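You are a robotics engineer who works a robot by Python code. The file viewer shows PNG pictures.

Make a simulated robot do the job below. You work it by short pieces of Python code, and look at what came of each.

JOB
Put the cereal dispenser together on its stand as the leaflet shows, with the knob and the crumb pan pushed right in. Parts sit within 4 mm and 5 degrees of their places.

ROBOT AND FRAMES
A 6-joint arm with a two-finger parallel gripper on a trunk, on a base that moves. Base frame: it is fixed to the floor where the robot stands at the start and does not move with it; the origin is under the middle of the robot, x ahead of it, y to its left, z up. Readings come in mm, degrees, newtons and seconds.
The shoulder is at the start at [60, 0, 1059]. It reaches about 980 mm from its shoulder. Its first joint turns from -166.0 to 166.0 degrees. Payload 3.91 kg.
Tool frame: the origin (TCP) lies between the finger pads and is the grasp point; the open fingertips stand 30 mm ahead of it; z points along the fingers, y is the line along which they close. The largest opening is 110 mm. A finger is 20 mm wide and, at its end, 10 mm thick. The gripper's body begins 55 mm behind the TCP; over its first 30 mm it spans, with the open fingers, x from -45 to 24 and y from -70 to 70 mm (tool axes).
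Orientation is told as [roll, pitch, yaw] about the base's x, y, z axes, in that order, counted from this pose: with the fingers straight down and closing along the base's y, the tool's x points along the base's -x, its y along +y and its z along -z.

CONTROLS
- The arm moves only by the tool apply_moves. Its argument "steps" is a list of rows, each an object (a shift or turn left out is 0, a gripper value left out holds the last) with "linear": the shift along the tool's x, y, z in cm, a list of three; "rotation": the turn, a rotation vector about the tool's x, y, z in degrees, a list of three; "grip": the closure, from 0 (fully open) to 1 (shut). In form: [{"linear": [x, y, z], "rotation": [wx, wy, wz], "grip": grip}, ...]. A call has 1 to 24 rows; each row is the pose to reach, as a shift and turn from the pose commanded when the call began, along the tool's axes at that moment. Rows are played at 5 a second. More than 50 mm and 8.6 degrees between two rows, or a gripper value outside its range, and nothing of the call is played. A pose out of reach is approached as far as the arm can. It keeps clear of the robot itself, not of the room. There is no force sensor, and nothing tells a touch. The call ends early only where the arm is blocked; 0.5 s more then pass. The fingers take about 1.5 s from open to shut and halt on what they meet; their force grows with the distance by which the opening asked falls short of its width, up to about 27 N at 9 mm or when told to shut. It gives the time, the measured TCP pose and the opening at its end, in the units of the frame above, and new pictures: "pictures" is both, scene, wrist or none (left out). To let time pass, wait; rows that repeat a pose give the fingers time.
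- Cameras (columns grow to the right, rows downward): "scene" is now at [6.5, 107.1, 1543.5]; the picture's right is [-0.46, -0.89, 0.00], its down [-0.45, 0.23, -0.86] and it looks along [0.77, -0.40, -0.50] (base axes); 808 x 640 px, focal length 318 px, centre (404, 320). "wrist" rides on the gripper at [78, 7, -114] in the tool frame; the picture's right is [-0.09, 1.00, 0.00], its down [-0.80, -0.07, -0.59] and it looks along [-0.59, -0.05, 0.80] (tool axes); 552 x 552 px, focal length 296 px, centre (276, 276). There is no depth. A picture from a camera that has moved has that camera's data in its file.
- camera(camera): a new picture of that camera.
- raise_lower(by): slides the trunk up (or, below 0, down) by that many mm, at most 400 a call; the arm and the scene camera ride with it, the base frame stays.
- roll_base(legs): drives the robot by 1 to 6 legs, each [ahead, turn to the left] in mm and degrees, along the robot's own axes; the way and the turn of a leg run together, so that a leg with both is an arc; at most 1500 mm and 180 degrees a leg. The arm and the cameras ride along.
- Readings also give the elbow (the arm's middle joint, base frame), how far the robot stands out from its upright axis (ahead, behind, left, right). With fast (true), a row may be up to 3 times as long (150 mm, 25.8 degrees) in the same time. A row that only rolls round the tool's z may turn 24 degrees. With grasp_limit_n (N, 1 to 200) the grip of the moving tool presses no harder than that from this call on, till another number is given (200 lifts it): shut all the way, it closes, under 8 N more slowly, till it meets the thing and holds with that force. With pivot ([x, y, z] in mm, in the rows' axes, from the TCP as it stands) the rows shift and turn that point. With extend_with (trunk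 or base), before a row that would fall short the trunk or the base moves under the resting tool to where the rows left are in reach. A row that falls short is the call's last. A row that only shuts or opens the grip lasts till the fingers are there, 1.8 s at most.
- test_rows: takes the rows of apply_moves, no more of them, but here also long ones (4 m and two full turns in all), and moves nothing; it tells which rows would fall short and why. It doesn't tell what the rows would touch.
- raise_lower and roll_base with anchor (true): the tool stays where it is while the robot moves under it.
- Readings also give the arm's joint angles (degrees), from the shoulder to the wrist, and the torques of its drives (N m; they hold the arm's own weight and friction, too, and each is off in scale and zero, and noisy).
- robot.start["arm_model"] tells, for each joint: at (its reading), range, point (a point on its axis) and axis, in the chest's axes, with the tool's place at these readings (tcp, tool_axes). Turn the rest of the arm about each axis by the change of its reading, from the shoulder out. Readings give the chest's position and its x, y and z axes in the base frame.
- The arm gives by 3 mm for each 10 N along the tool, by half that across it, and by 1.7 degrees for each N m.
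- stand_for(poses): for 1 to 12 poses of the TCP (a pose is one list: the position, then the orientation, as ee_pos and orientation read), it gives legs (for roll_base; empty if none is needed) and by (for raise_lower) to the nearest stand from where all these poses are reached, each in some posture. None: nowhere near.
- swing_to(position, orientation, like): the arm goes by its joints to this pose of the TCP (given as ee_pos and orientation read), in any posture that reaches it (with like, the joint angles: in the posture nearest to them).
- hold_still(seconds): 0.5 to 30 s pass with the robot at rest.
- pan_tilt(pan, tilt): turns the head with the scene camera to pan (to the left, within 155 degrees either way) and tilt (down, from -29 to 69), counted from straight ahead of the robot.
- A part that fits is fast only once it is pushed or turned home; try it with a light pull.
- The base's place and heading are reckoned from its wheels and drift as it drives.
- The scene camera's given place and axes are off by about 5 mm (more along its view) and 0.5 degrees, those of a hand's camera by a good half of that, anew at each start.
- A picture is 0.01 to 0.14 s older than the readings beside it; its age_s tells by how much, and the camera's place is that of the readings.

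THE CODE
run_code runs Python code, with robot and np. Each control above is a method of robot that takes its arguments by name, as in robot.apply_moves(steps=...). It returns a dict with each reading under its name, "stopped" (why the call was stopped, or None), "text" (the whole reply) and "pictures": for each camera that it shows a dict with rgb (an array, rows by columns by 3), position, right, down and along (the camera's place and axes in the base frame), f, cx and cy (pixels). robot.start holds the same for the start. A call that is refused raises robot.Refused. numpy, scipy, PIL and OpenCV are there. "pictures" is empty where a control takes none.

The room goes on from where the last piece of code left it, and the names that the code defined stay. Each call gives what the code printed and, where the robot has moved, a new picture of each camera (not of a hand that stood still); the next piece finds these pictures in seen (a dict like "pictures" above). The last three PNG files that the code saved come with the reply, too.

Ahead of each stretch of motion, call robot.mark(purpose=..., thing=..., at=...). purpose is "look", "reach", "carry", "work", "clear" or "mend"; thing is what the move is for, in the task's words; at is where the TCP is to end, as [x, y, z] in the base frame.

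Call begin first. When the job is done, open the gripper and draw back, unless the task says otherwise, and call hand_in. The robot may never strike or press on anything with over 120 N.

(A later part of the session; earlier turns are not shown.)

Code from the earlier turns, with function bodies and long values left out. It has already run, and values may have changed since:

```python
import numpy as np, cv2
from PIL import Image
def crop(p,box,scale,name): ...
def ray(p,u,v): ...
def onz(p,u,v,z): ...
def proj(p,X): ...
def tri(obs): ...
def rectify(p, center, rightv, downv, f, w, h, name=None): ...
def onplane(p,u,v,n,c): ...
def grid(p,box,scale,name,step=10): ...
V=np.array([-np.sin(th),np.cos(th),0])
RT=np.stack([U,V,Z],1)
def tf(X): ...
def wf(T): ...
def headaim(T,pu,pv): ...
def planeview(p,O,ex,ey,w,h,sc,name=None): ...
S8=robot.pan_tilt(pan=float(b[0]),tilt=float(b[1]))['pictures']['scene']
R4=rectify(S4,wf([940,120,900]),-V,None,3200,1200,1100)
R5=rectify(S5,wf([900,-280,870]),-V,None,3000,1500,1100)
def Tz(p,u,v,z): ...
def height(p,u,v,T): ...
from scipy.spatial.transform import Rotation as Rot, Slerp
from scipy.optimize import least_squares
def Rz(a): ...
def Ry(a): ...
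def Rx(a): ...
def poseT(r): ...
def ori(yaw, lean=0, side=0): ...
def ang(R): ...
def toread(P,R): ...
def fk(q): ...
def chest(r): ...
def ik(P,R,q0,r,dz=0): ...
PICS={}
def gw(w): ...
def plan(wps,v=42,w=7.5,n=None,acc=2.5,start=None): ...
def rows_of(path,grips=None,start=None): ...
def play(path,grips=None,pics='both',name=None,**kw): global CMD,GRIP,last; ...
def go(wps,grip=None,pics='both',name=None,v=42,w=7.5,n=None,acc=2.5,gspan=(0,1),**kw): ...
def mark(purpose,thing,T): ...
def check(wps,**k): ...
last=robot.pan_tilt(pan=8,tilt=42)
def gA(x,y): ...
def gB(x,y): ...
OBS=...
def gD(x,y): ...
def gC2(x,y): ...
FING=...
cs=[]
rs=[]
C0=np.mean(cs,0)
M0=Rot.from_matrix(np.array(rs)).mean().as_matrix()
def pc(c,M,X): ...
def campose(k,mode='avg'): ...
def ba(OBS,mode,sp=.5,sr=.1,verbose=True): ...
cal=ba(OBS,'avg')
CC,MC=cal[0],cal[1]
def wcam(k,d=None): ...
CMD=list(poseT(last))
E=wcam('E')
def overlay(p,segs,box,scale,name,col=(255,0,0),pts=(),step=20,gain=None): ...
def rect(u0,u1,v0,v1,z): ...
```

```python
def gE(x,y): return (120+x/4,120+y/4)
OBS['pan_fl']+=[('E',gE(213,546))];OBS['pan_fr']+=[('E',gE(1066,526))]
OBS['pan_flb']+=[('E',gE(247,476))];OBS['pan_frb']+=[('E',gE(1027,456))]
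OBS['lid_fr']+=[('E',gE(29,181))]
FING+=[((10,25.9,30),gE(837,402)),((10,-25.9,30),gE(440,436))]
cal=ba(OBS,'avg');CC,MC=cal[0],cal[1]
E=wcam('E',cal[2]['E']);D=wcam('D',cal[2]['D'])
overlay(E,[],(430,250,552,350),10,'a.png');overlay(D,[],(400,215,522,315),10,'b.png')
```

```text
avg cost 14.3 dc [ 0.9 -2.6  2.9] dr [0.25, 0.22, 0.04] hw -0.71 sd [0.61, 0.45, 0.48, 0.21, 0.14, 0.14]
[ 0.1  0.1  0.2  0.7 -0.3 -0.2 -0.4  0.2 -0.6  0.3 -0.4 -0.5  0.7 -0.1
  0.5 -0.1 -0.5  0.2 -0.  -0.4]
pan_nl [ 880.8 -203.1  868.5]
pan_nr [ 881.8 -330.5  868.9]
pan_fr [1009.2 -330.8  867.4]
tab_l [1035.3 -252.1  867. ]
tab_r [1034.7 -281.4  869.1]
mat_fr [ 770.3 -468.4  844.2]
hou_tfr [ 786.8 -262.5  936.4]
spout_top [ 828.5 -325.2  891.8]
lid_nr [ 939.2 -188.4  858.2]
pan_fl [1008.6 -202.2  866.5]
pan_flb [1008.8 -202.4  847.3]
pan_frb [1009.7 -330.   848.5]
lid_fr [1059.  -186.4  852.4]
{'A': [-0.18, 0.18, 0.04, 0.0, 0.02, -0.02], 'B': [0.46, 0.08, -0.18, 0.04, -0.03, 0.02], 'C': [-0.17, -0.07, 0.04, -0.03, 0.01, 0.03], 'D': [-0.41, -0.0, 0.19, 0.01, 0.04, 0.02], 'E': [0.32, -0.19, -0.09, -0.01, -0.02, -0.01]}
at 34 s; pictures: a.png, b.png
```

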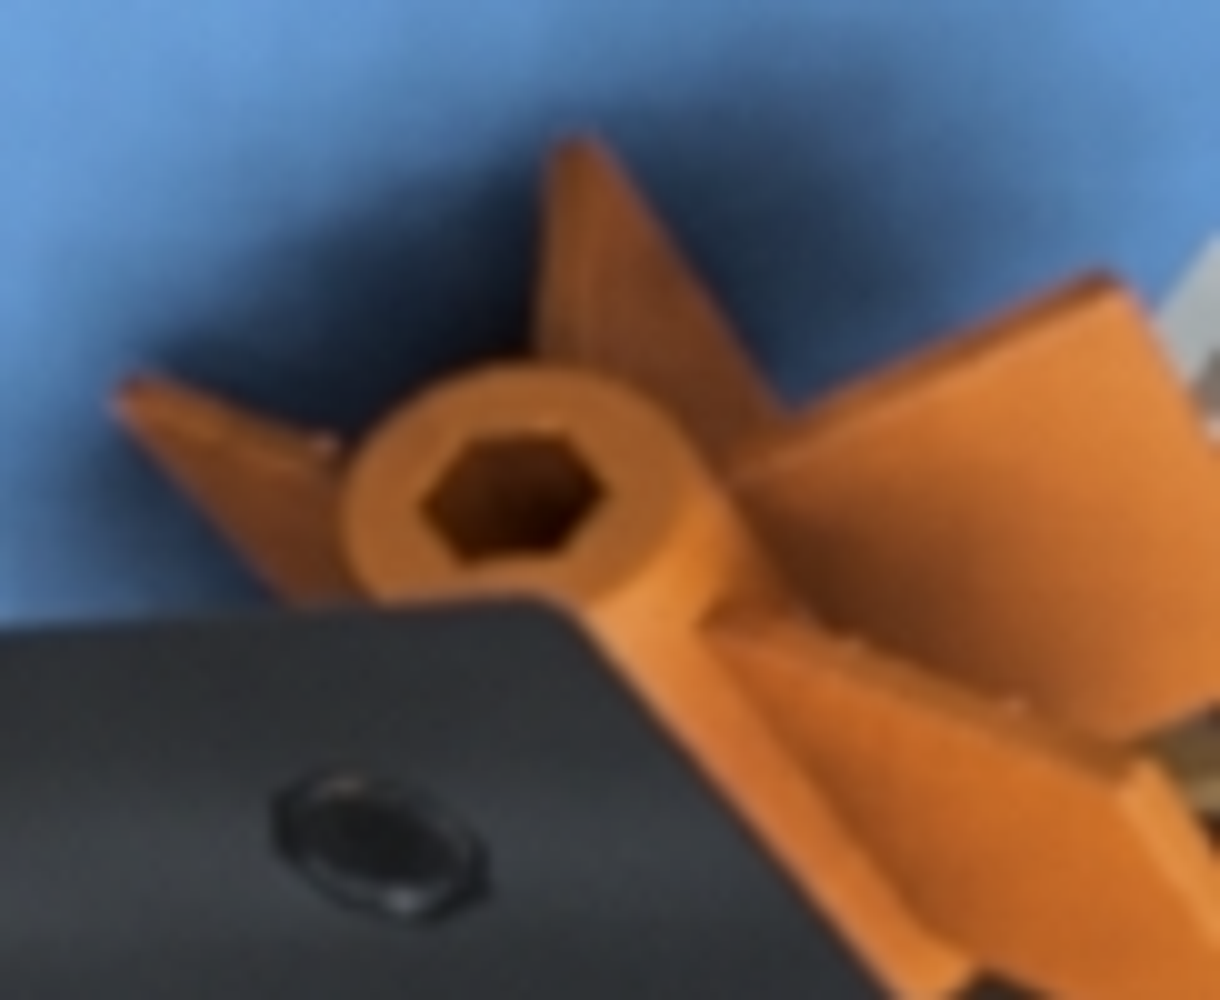

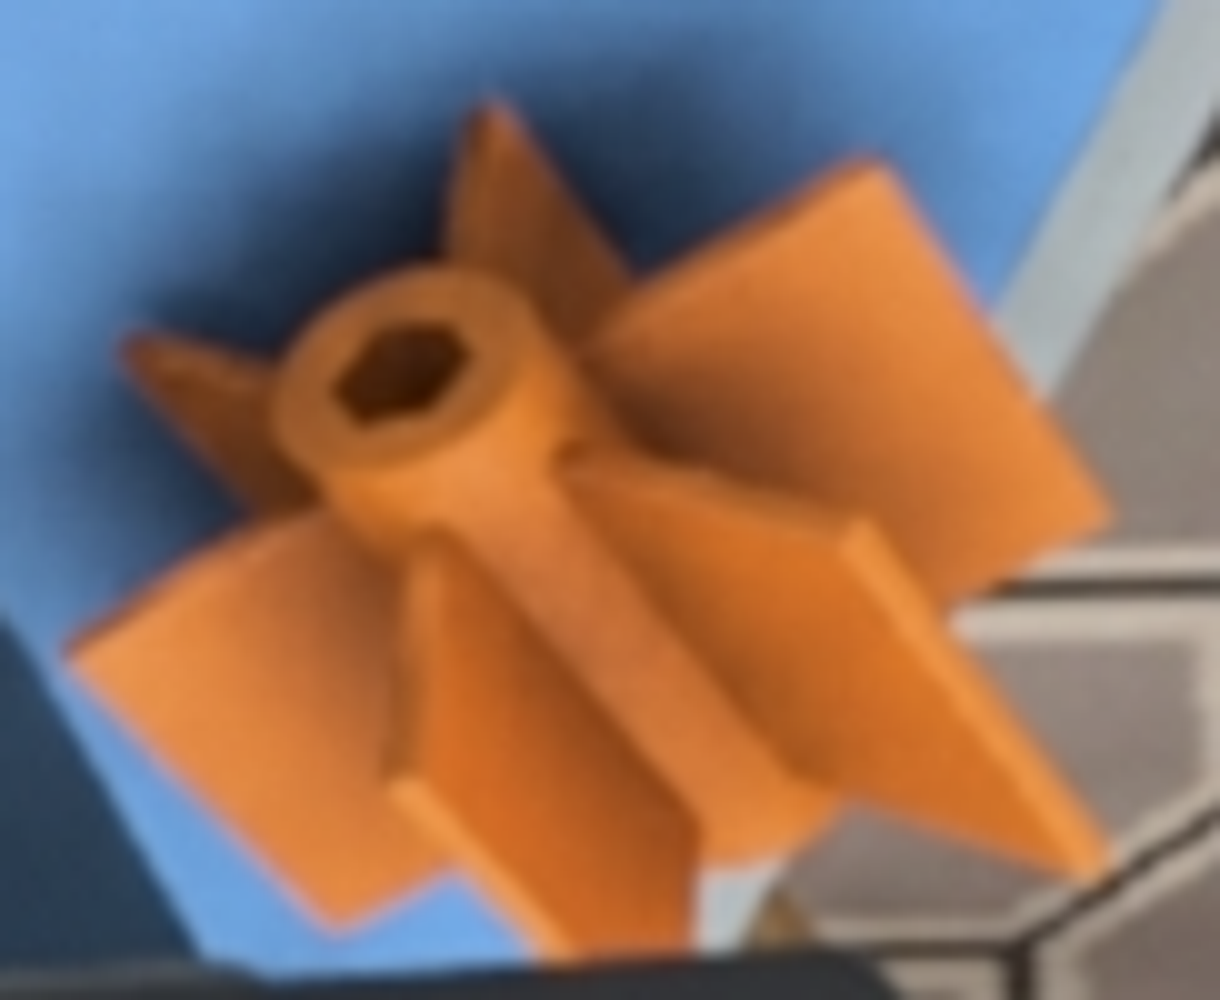

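```python
go([([1028.3,-266.5,882],ori(-176.2,4))],v=15,pics=None)
def grip(g,pics='wrist',name=None,n=1,**kw):
    return play([(CMD[0],CMD[1])]*n,[g]*n,pics,name,**kw)
grip(1.0,name='F')
overlay(wcam('F'),[],(120,120,440,340),4,'a.png')
```

```text
t 35.4 P [1027.8 -267.5  882.1] ang [-176.1    4.4    0.3] err [-0.5 -1.   0.1] [-0.3  0.4  0.1] w 51.8 q [8.7, 76.9, 0.0, 23.5, -1.3, 83.8, 165.1] tq [-0.05, -31.16, 0.4, -9.12, -0.07, -0.01, 0.01]
t 36.3 P [1028.3 -267.5  881.6] ang [-176.1    4.4    0.1] err [ 0.  -1.  -0.4] [-0.1  0.4  0.1] w 31.6 q [8.7, 77.5, 0.0, 22.3, -1.3, 84.4, 165.1] tq [0.11, -32.37, 0.4, -9.09, -0.06, 0.17, 0.04]
at 36 s; pictures: scene, wrist, a.png
```

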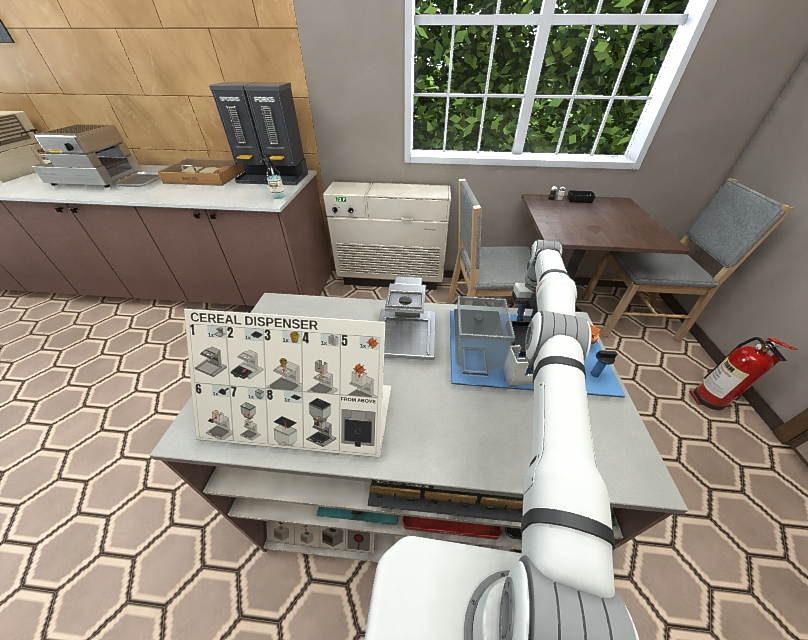

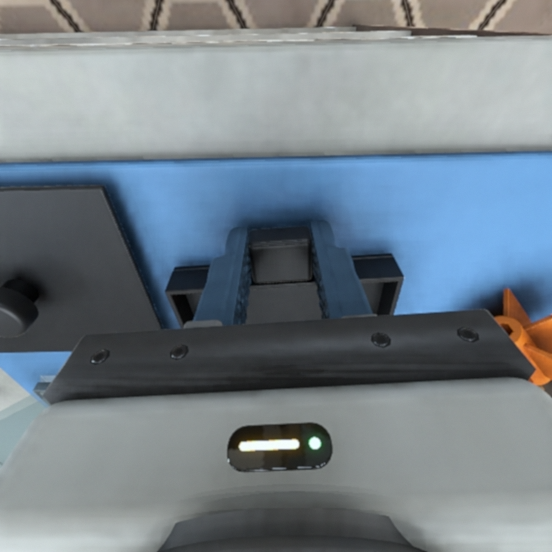

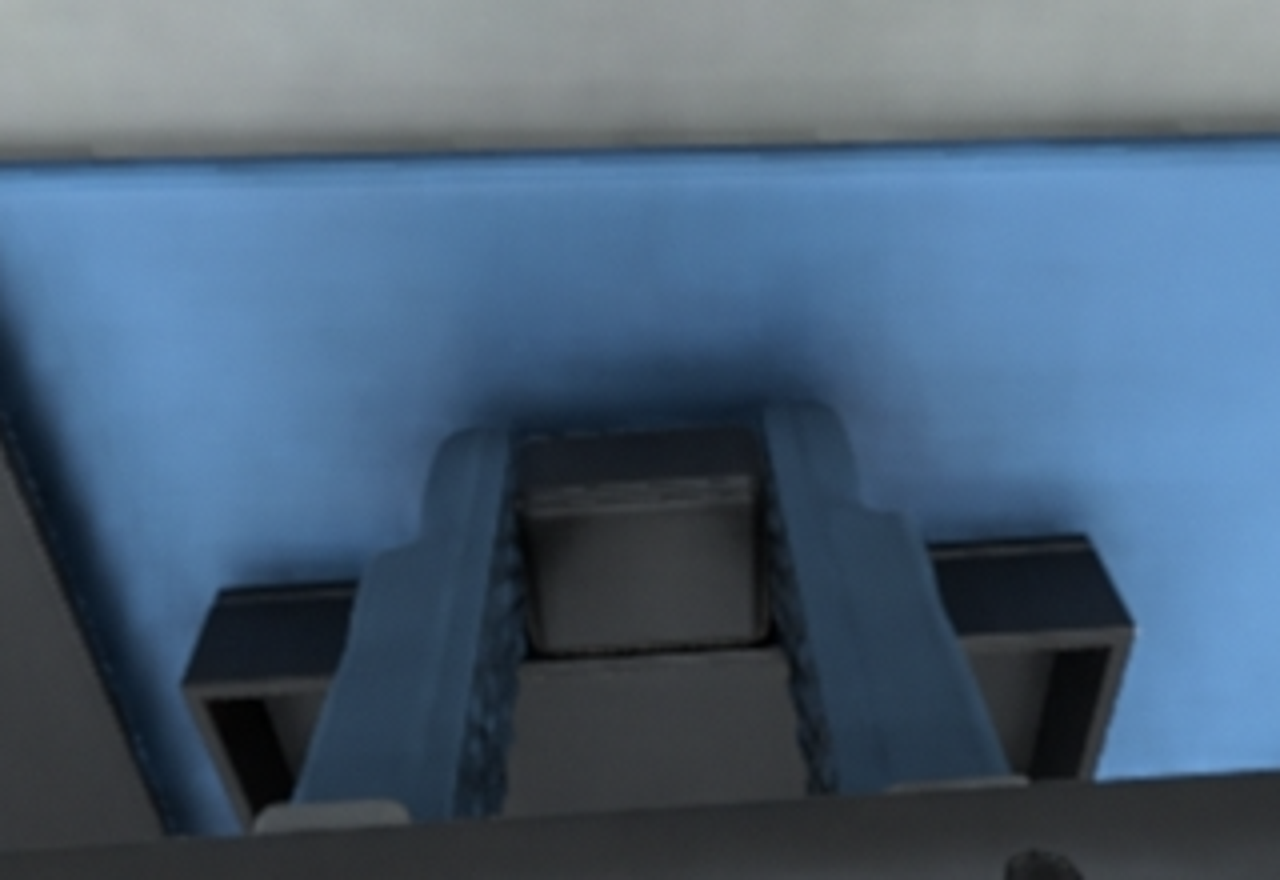

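```python
wps=[([1022,-266,930],ori(-174,4)),([985,-258,1015],ori(-156,4)),([890,-195,1088],ori(-105,4)),([780,-50,1095],ori(-40,4)),([728,45,1080],ori(0,4))]
check(wps,v=42,w=8)
path=plan(wps,42,8.2);print(len(path))
```

```text
[[1027.8 -266.5  890.2    8.6   76.4   23.3   -1.1   84.2  164.9    0. ]
 [1024.8 -266.2  914.7    8.6   73.5   25.5   -1.1   84.8  163.8    0. ]
 [1015.8 -265.1  952.6    8.6   67.9   31.1   -1.5   84.7  158.8    0. ]
 [1000.  -261.9  990.4    8.5   61.1   39.    -1.9   83.4  151.9    0. ]
 [ 982.6 -257.2 1018.     8.2   55.2   46.3   -2.4   81.7  144.5    0. ]
 [ 967.3 -251.1 1035.6    7.8   50.8   52.1   -2.8   80.   137.2    0. ]
 [ 952.4 -243.1 1051.1    7.3   46.7   57.3   -3.2   78.5  130.     0. ]
 [ 937.7 -233.6 1064.4    6.6   43.    62.1   -3.5   77.   123.     0. ]
 [ 923.2 -222.9 1075.     5.8   39.6   66.6   -3.7   75.5  116.1    0. ]
 [ 909.  -211.4 1082.7    4.9   36.5   70.9   -4.    73.9  109.4    0. ]
 [ 894.9 -199.3 1087.2    3.9   33.6   75.1   -4.1   72.1  102.7    0. ]
 [ 880.9 -186.5 1089.     2.8   30.9   79.3   -4.2   70.1   96.1    0. ]
 [ 866.9 -171.8 1090.4    1.5   28.3   83.3   -4.3   68.3   89.7    0. ]
 [ 853.  -155.4 1091.7   -0.1   25.9   87.    -4.3   66.5   83.5    0. ]
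 [ 839.2 -137.6 1092.7   -1.8   23.6   90.5   -4.3   65.    77.5    0. ]
 [ 825.6 -119.  1093.6   -3.7   21.5   93.6   -4.2   63.6   71.7    0. ]
 [ 812.4  -99.9 1094.3   -5.8   19.5   96.4   -4.1   62.3   65.9    0. ]
 [ 799.7  -80.7 1094.7   -7.9   17.8   98.9   -3.9   61.2   60.2    0. ]
 [ 787.5  -61.8 1095.   -10.1   16.2  101.1   -3.7   60.3   54.5    0. ]
 [ 776.   -43.6 1094.9  -12.3   14.9  103.    -3.4   59.4   48.7    0. ]
 [ 765.   -25.3 1093.5  -14.5   13.8  104.7   -3.1   58.5   43.     0. ]
 [ 754.5   -6.8 1090.9  -16.8   13.   106.3   -2.8   57.5   37.3    0. ]
 [ 744.5   11.9 1087.4  -19.2   12.5  107.6   -2.4   56.5   31.7    0. ]
 [ 735.4   29.8 1083.5  -21.4   12.2  108.7   -2.1   55.5   26.4    0. ]
 [ 729.8   41.2 1080.9  -22.9   12.1  109.3   -1.8   55.    23.     0. ]
 [ 728.    45.  1080.   -23.4   12.1  109.4   -1.8   54.8   21.9    0. ]]
26
at 36 s; pictures: none, as the robot has not moved
```

```python
mark('carry','crumb pan',[843,111,892])
go([([1018,-265,945],ori(-171,4))],name='G',v=30)
overlay(wcam('G'),[],(120,120,440,340),4,'a.png')
```

```text
t 37.8 P [1017.2 -265.2  945.6] ang [-170.9    4.3    0.2] err [-0.8 -0.2  0.6] [-0.2  0.3  0.2] w 31.6 q [8.6, 68.9, 0.0, 30.1, -1.7, 85.0, 159.8] tq [-0.17, -31.75, 0.47, -9.69, -0.08, 0.1, 0.01]
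at 38 s; pictures: scene, wrist, a.png
```

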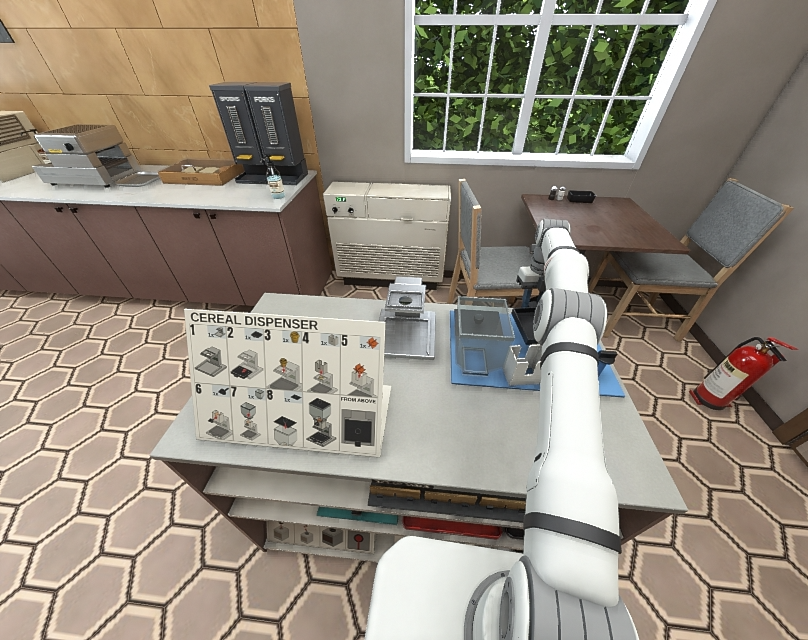

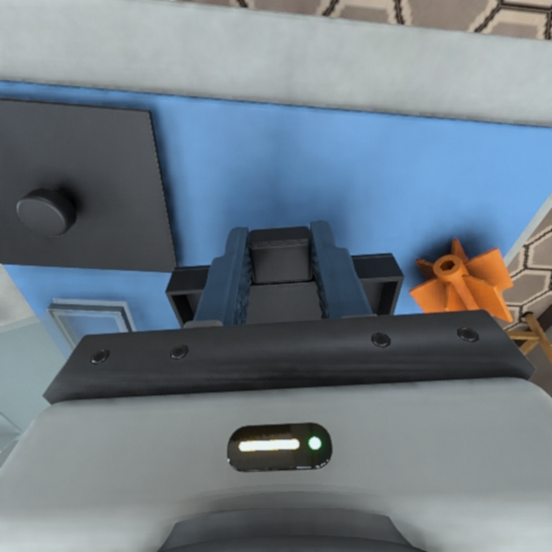

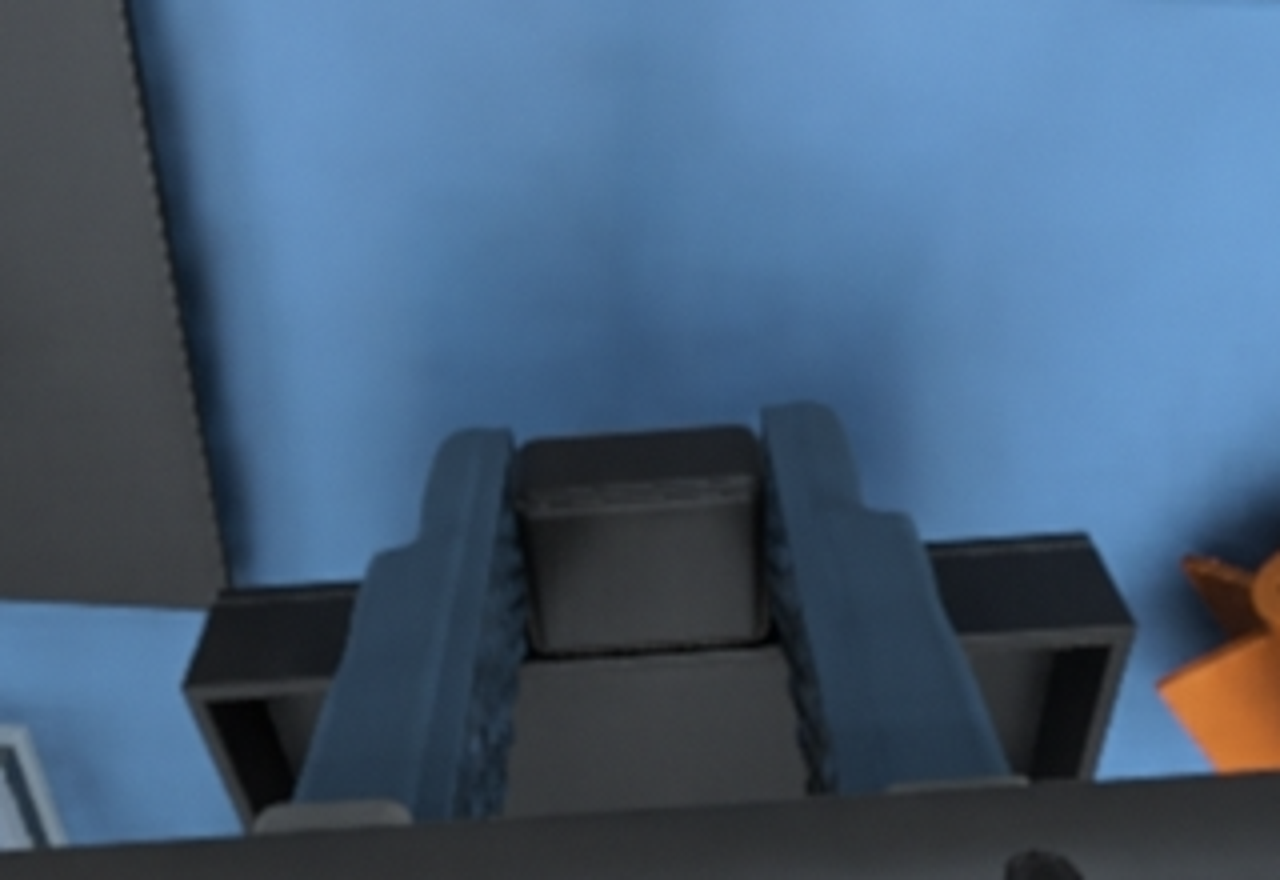

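```python
wps=[([985,-256,1018],ori(-153,4)),([890,-195,1088],ori(-105,4)),([780,-50,1095],ori(-40,4)),([728,45,1080],ori(0,4))]
path=plan(wps,42,8.2,n=24)
play(path,name='H')
H=wcam('H')
overlay(H,rect(846,1044,21,201,857)+rect(783,926,-158.5,-34.5,1010),(0,0,552,340),2.8,'a.png')
F=wcam('F');print([Tz(F,*gE(*q),867.5) for q in [(183,685),(1134,624)]],[Tz(F,*gE(*q),847.5) for q in [(220,590),(1086,532)]],campose('F')[0],ang(campose('F')[1]))
```

```text
t 42.9 P [ 727.7   43.  1081.3] ang [ 0.   3.8 -0.4] err [-0.3 -2.   1.3] [-0.4  0.2  0. ] w 31.6 q [-23.1, 11.9, 0.0, 109.3, -1.9, 55.4, 21.6] tq [-0.28, -15.27, 0.38, -9.0, 0.03, -0.1, 0.06]
[array([1005.2, -204.6,  867.5]), array([1012.4, -332.1,  867.5])] [array([1005.6, -204.8,  847.5]), array([1012.8, -331.9,  847.5])] [1028.1 -267.4  881.1] [-176.1    4.4    0.2]
at 43 s; pictures: scene, wrist, a.png
```

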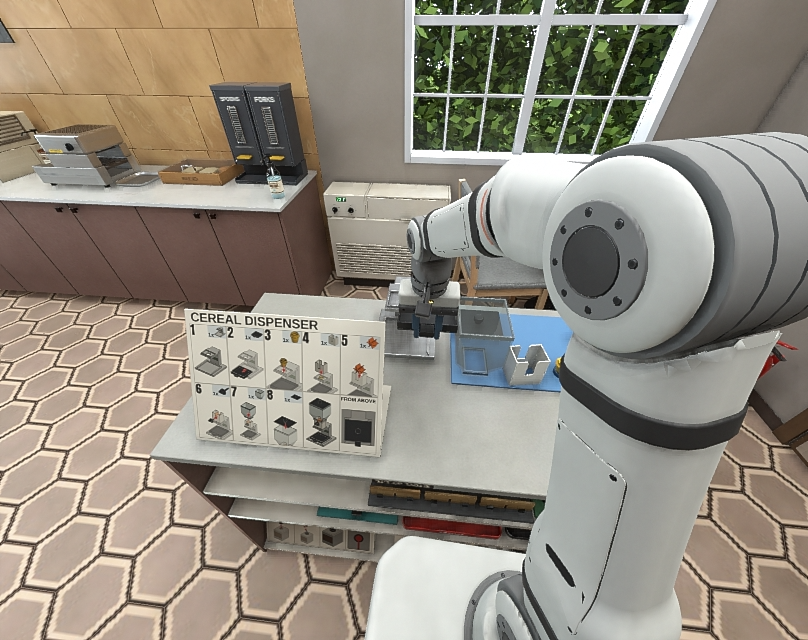

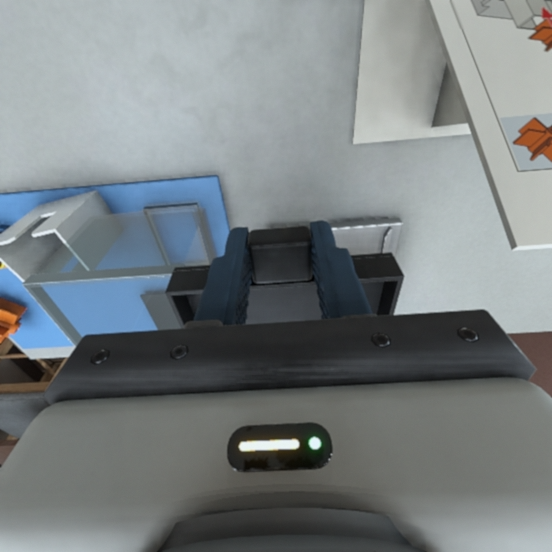

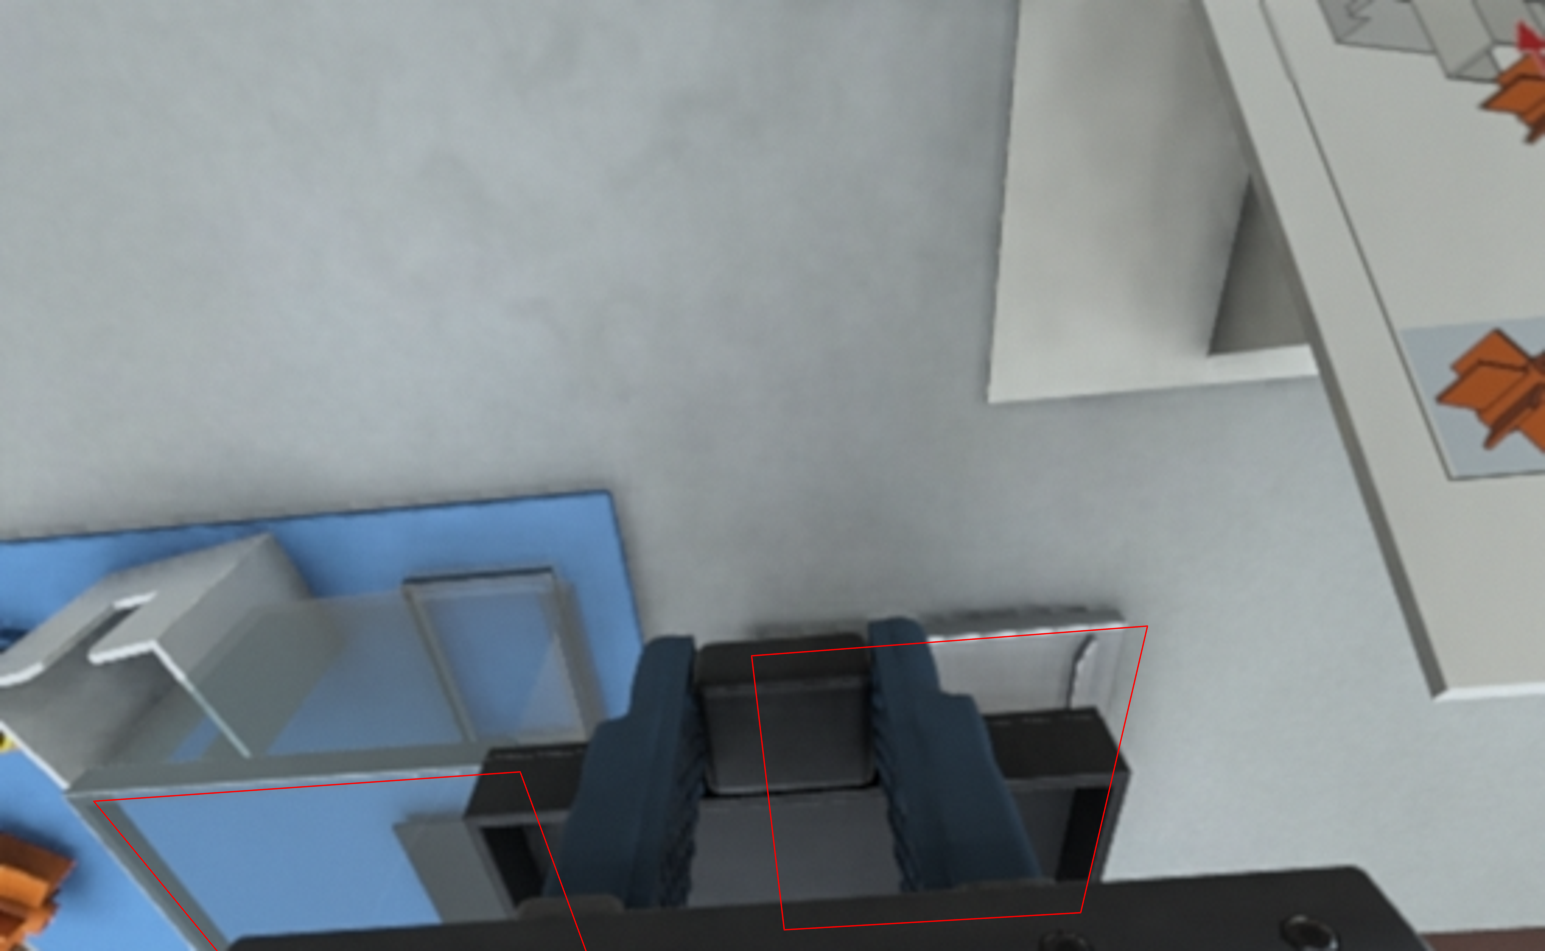

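```python
SA=PICS['A']['scene'];SH=PICS['H']['scene']
R8=rectify(S8,wf([930,110,910]),-V,None,3600,1200,1200,'a.png')
grid(SA,(370,265,450,370),11,'b.png',5)
grid(SH,(360,200,500,380),7,'c.png',10)
print(Tz(H,1122/2.8,624/2.8,857),Tz(H,930/2.8,640/2.8,857),Tz(H,610/2.8,492/2.8,847),Tz(H,989/2.8,402/2.8,847))
print([Tz(H,1437/2.8,692/2.8,z) for z in (1090,1100,1110)])
print([Tz(H,68/2.8,794/2.8,z) for z in (1000,1010,1020)])
```

```text
[843.9 189.3 857. ] [844.7 103.2 857. ] [767.9 -30.4 847. ] [745.6 123.9 847. ]
[array([ 716. ,  135.1, 1090. ]), array([ 708.3,  126. , 1100. ]), array([ 700.7,  116.9, 1110. ])]
[array([ 787.5, -176.1, 1000. ]), array([ 779.7, -164.1, 1010. ]), array([ 771.9, -152.1, 1020. ])]
at 43 s; pictures: a.png, b.png, c.png
```

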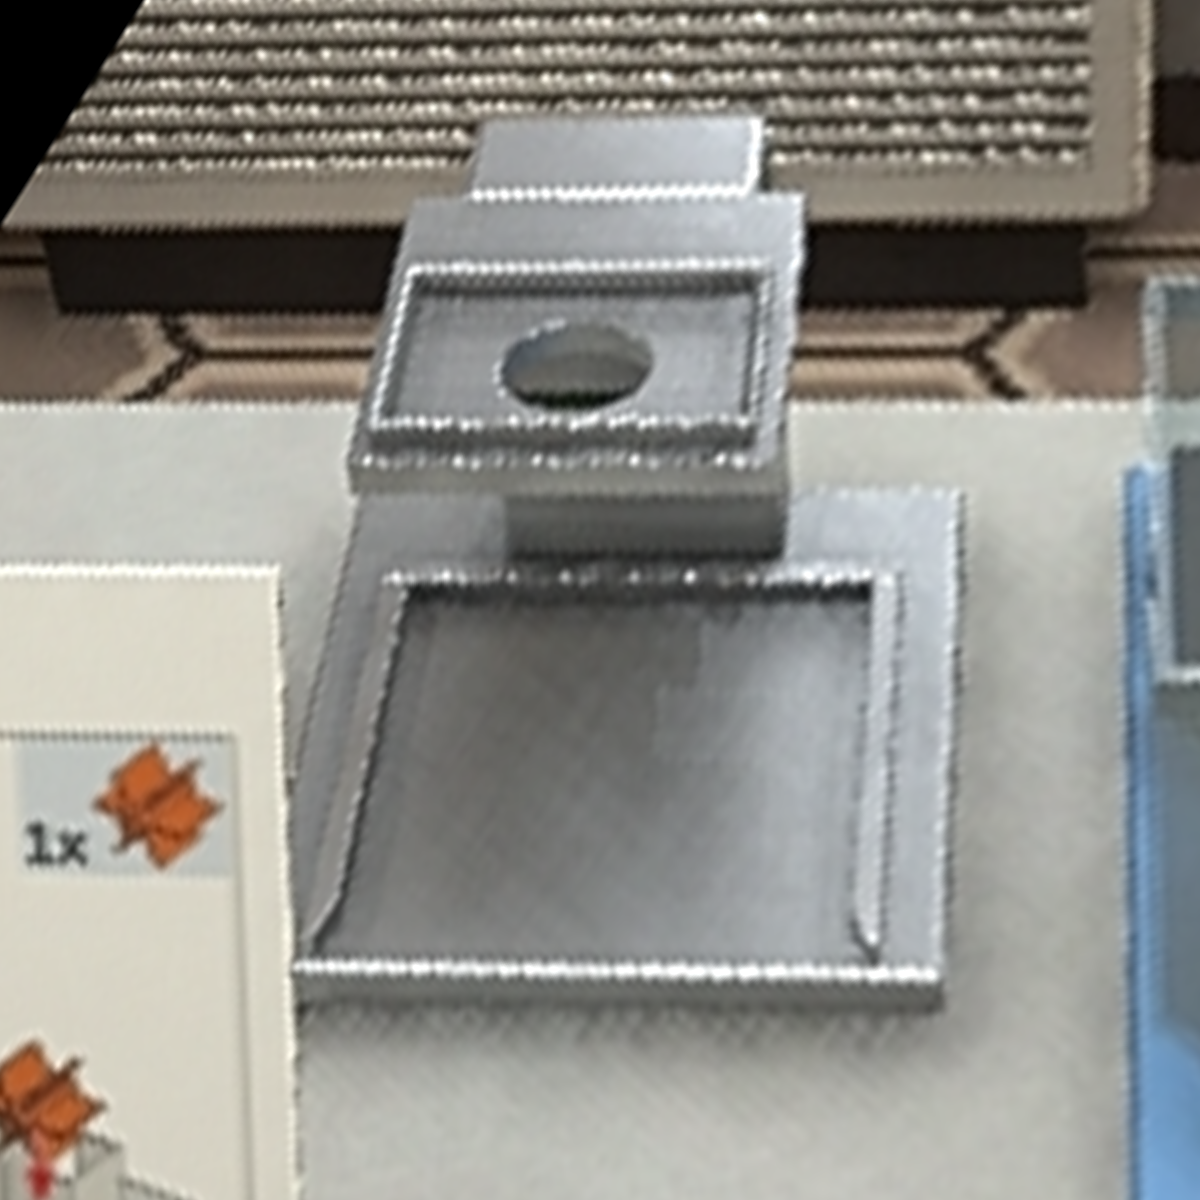

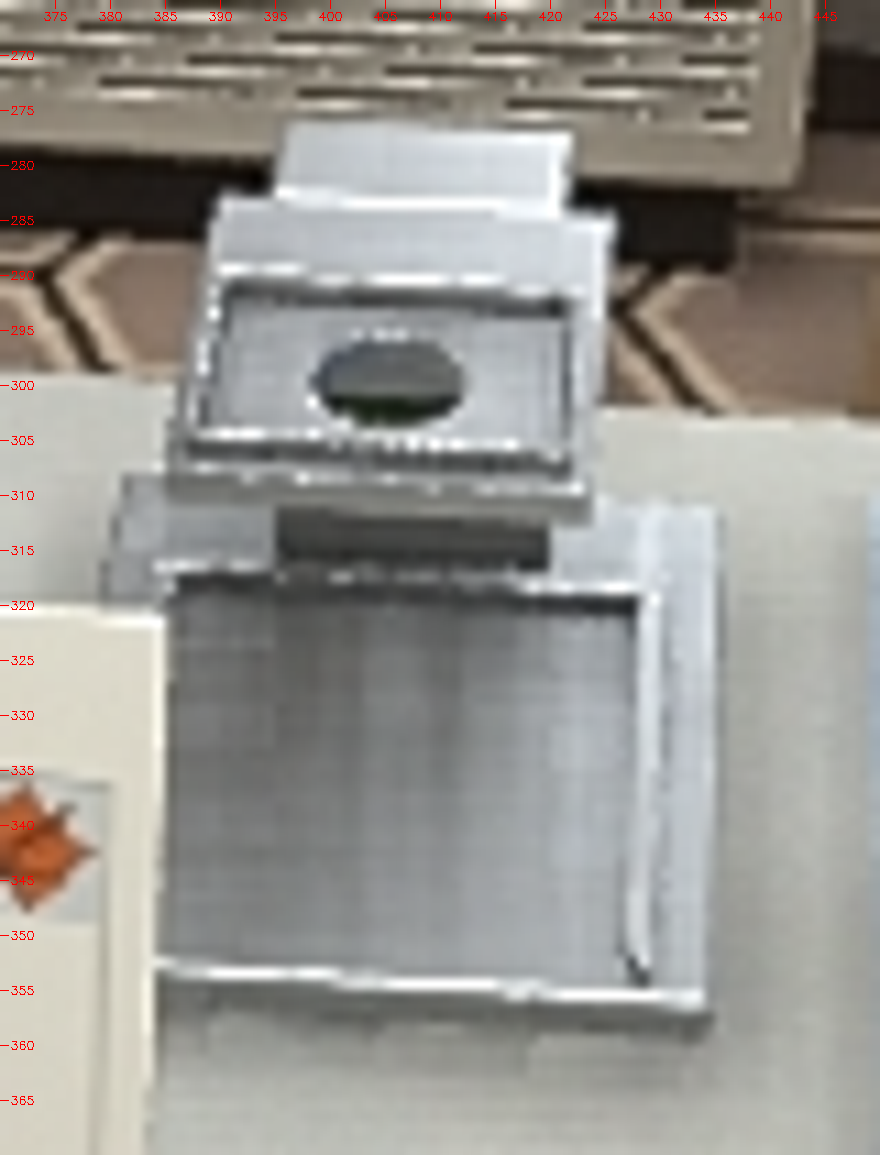

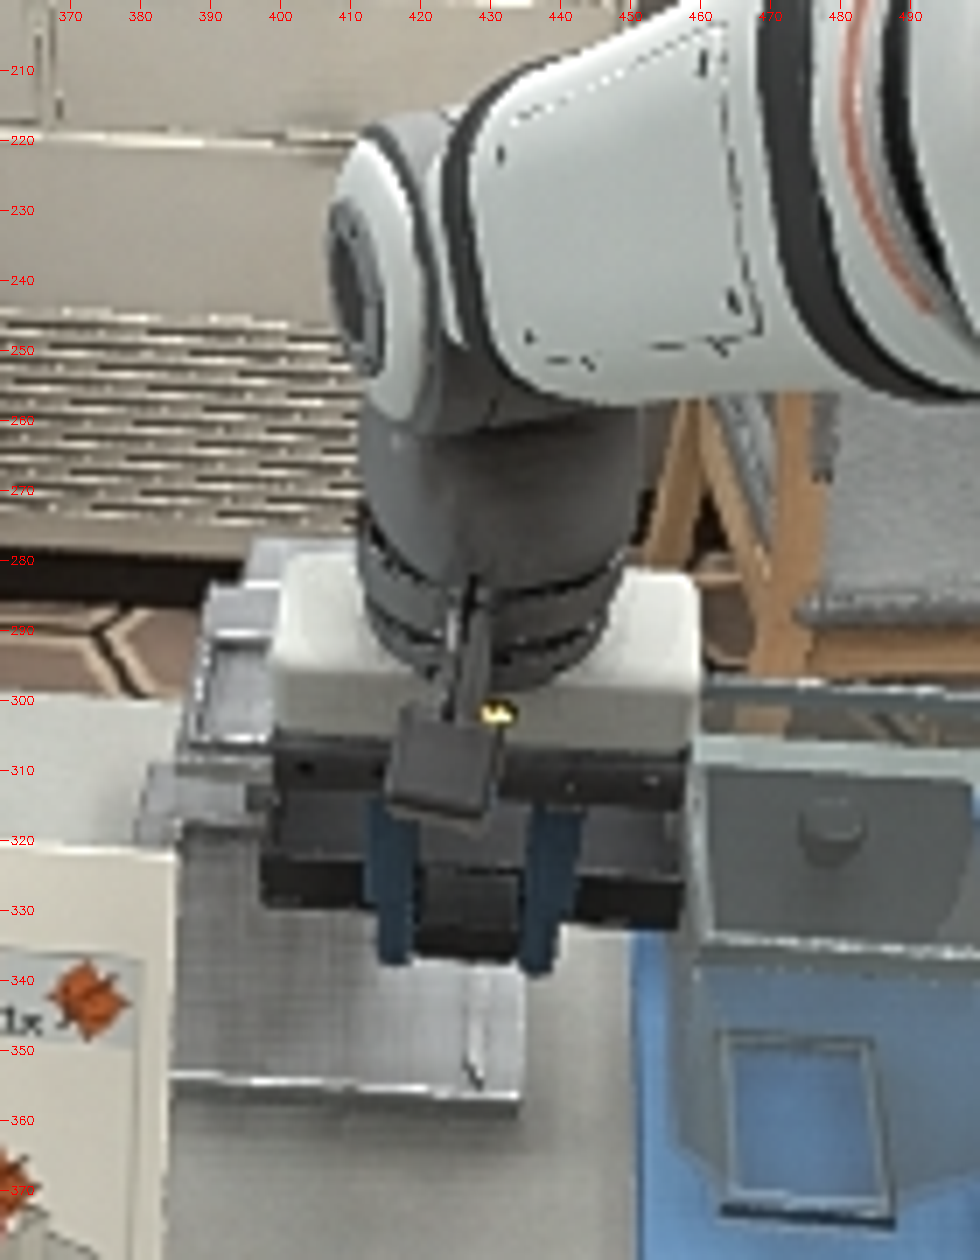

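```python
for R_,nm,base,rail,sh in [(R8,'R8',[(944,972),(294,966),(965,490),(357,495)],[(406,588),(870,590),(337,905),(853,910),(308,945),(875,945)],[(350,460),(776,462),(578,367),(485,120),(763,117),(500,370),(655,365)]),
   (R4,'R4',[(920,877),(630,873),(940,437),(405,478)],[(457,528),(860,528),(842,825)],[(400,445),(772,448),(597,357),(512,127),(765,122),(531,360),(664,355)])]:
    print(nm,[Tz(R_,*q,856) for q in base]);print([Tz(R_,*q,864) for q in rail])
    for z in (985,990,995): print(z,[Tz(R_,*q,z)[:2] for q in sh])
print(tri([(R8,279,567),(H,1437/2.8,692/2.8)])[0]@RT)
print(tri([(R5,573,500),(H,68/2.8,794/2.8)])[0]@RT)
```

```text
R8 [array([848.7,  18.8, 856. ]), array([847.5, 185.8, 856. ]), array([1044.2,   18.9,  856. ]), array([1043.1,  200.2,  856. ])]
[array([990. , 176.4, 864. ]), array([989. ,  43.7, 864. ]), array([861.9, 175.7, 864. ]), array([862.3,  42. , 864. ]), array([847.3, 180.9, 864. ]), array([850. ,  35.9, 864. ])]
985 [array([893.9, 161.1]), array([892.2,  56.8]), array([931.3, 109. ]), array([1046.3,  147.6]), array([1045.2,   70.7]), array([930.3, 128.7]), array([931.8,  89.7])]
990 [array([887.5, 159.4]), array([885.8,  56.1]), array([924.5, 107.8]), array([1038.4,  146. ]), array([1037.3,   69.8]), array([923.5, 127.3]), array([925. ,  88.7])]
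995 [array([881. , 157.7]), array([879.4,  55.4]), array([917.7, 106.6]), array([1030.5,  144.4]), array([1029.4,   69. ]), array([916.7, 125.9]), array([918.2,  87.6])]
R4 [array([847.3,  19.8, 856. ]), array([847.1, 105.1, 856. ]), array([1043.4,   20.8,  856. ]), array([1023.6,  201.1,  856. ])]
[array([989.6, 177. , 864. ]), array([989.4,  44.4, 864. ]), array([860. ,  42.8, 864. ])]
985 [array([891.6, 162.5]), array([889.5,  57.4]), array([929.8, 110.8]), array([1044.4,  151. ]), array([1044.3,   70.9]), array([928.7, 129.9]), array([930.4,  91.4])]
990 [array([885.8, 160.8]), array([883.8,  56.6]), array([923.6, 109.6]), array([1037.3,  149.4]), array([1037.2,   70.1]), array([922.6, 128.5]), array([924.3,  90.4])]
995 [array([880. , 159.1]), array([878. ,  55.9]), array([917.5, 108.3]), array([1030.2,  147.8]), array([1030.1,   69.2]), array([916.5, 127.1]), array([918.1,  89.3])]
[ 711.   128.8 1099.6]
[ 775.1 -155.8 1018.2]
at 43 s; pictures: none, as the robot has not moved
```

```python
def stand_segs(uf=847.5,vc=110,zb=856):
    return rect(uf,uf+197,vc-90,vc+90,zb)+rect(uf+14,uf+142,vc-66.5,vc+66.5,zb+8)
overlay(H,[],(320,195,430,275),12,'a.png')
overlay(H,stand_segs(),(320,195,430,275),12,'b.png')
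print(Tz(R8,*proj(R8,wf([767.9,-30.4,847]))[0],847))
overlay(S8,stand_segs()+rect(768,1060,-468,-30.4,847)+rect(560,745.6,123.9,300,847),(70,280,290,520),5,'c.png')
```

```text
[767.9 -30.4 847. ]
at 43 s; pictures: a.png, b.png, c.png
```

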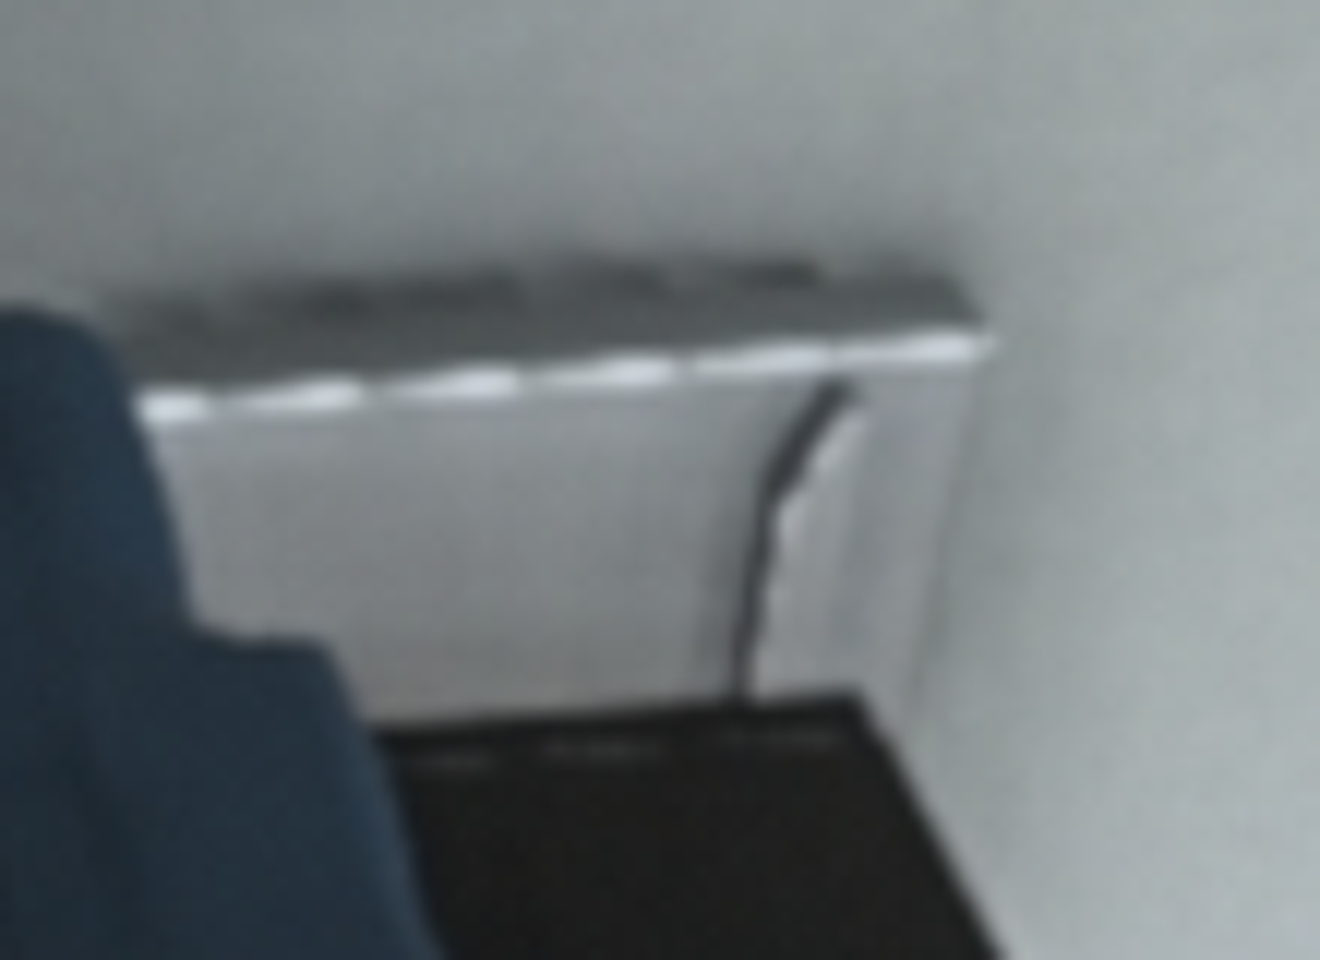

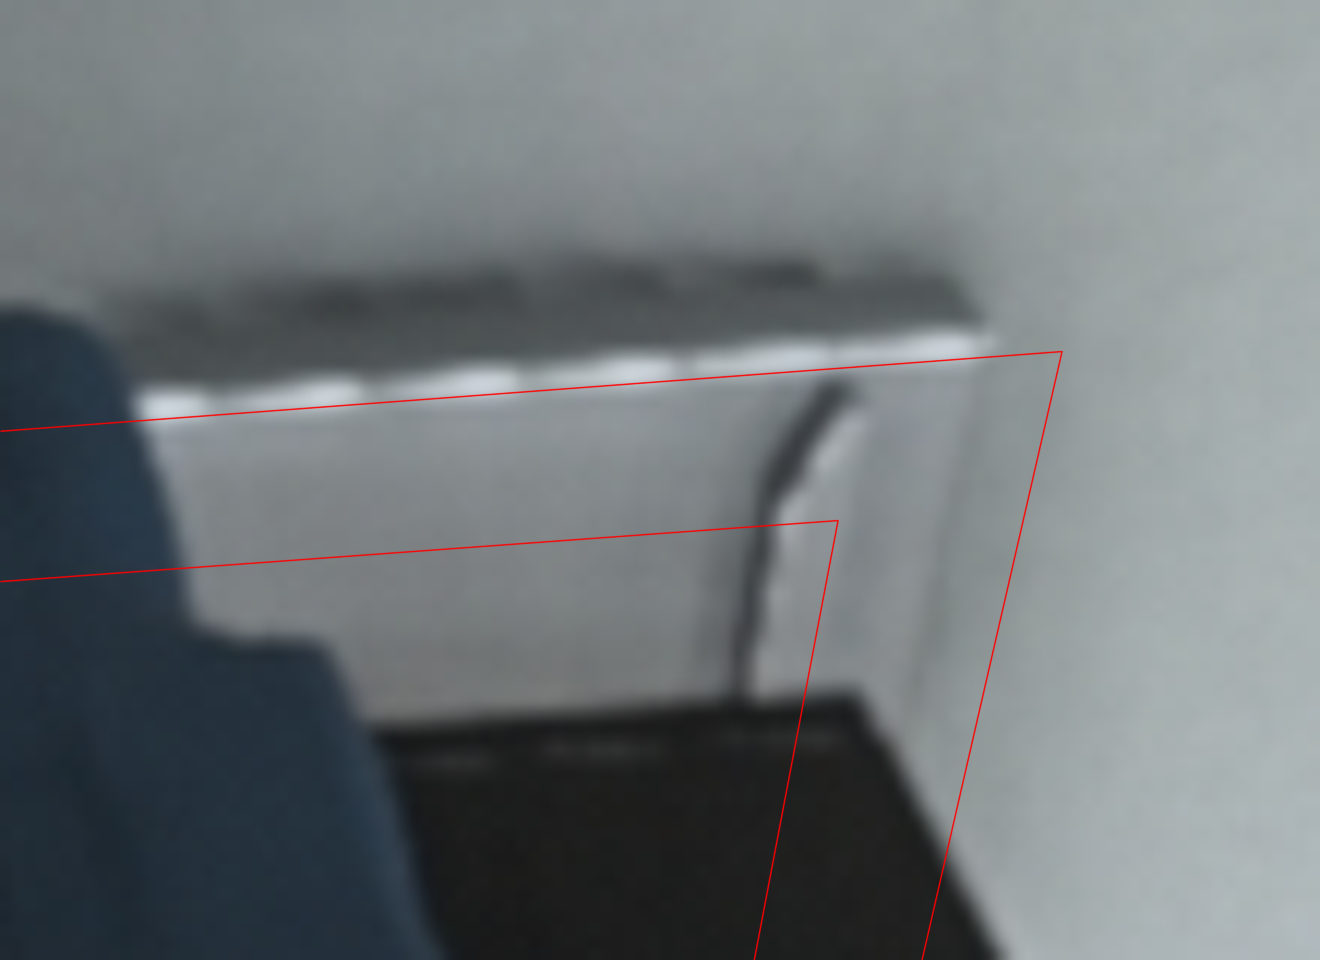

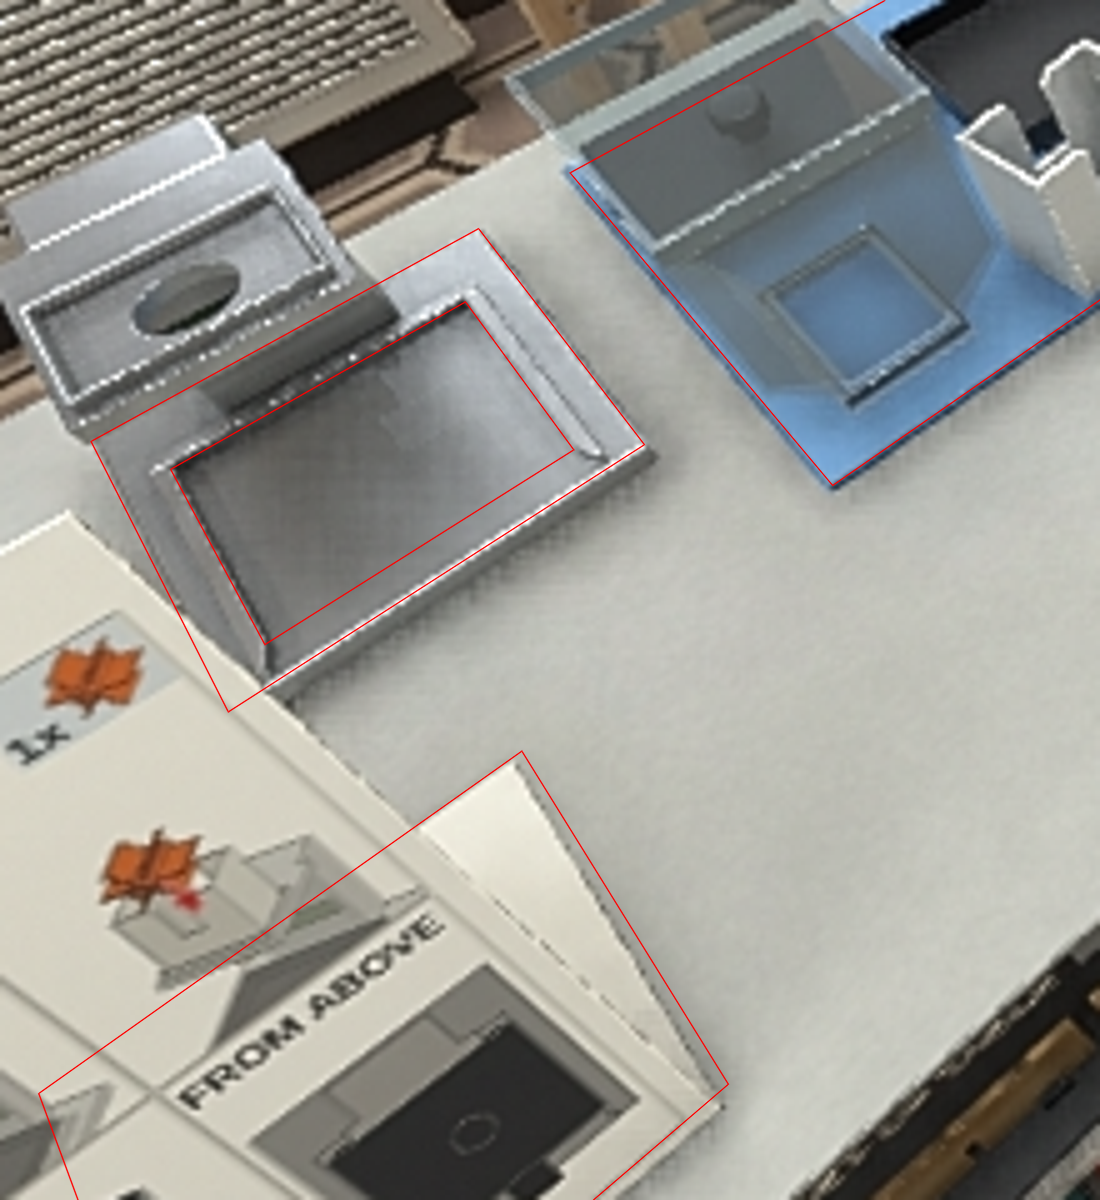

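```python
wps=[([728,52,1030],ori(0.5,4)),([732,56,965],ori(0.7,4)),([772,86,938],ori(0.7,4)),([812,106,933],ori(0.7,4))]
go(wps,v=28,name='I')
I=wcam('I')
overlay(I,stand_segs(),(120,170,440,340),4.5,'a.png')
overlay(I,[],(120,170,440,340),4.5,'b.png')
```

```text
t 45.4 P [809.5 104.3 932.4] ang [ 1.1  3.6 -0.3] err [-2.5 -1.7 -0.6] [-0.3  0.4  0.4] w 31.6 q [-26.0, 35.3, 0.0, 98.7, -2.5, 42.7, 24.3] tq [-0.49, -22.68, 0.59, -7.21, -0.12, -0.29, 0.05]
at 45 s; pictures: scene, wrist, a.png, b.png
```

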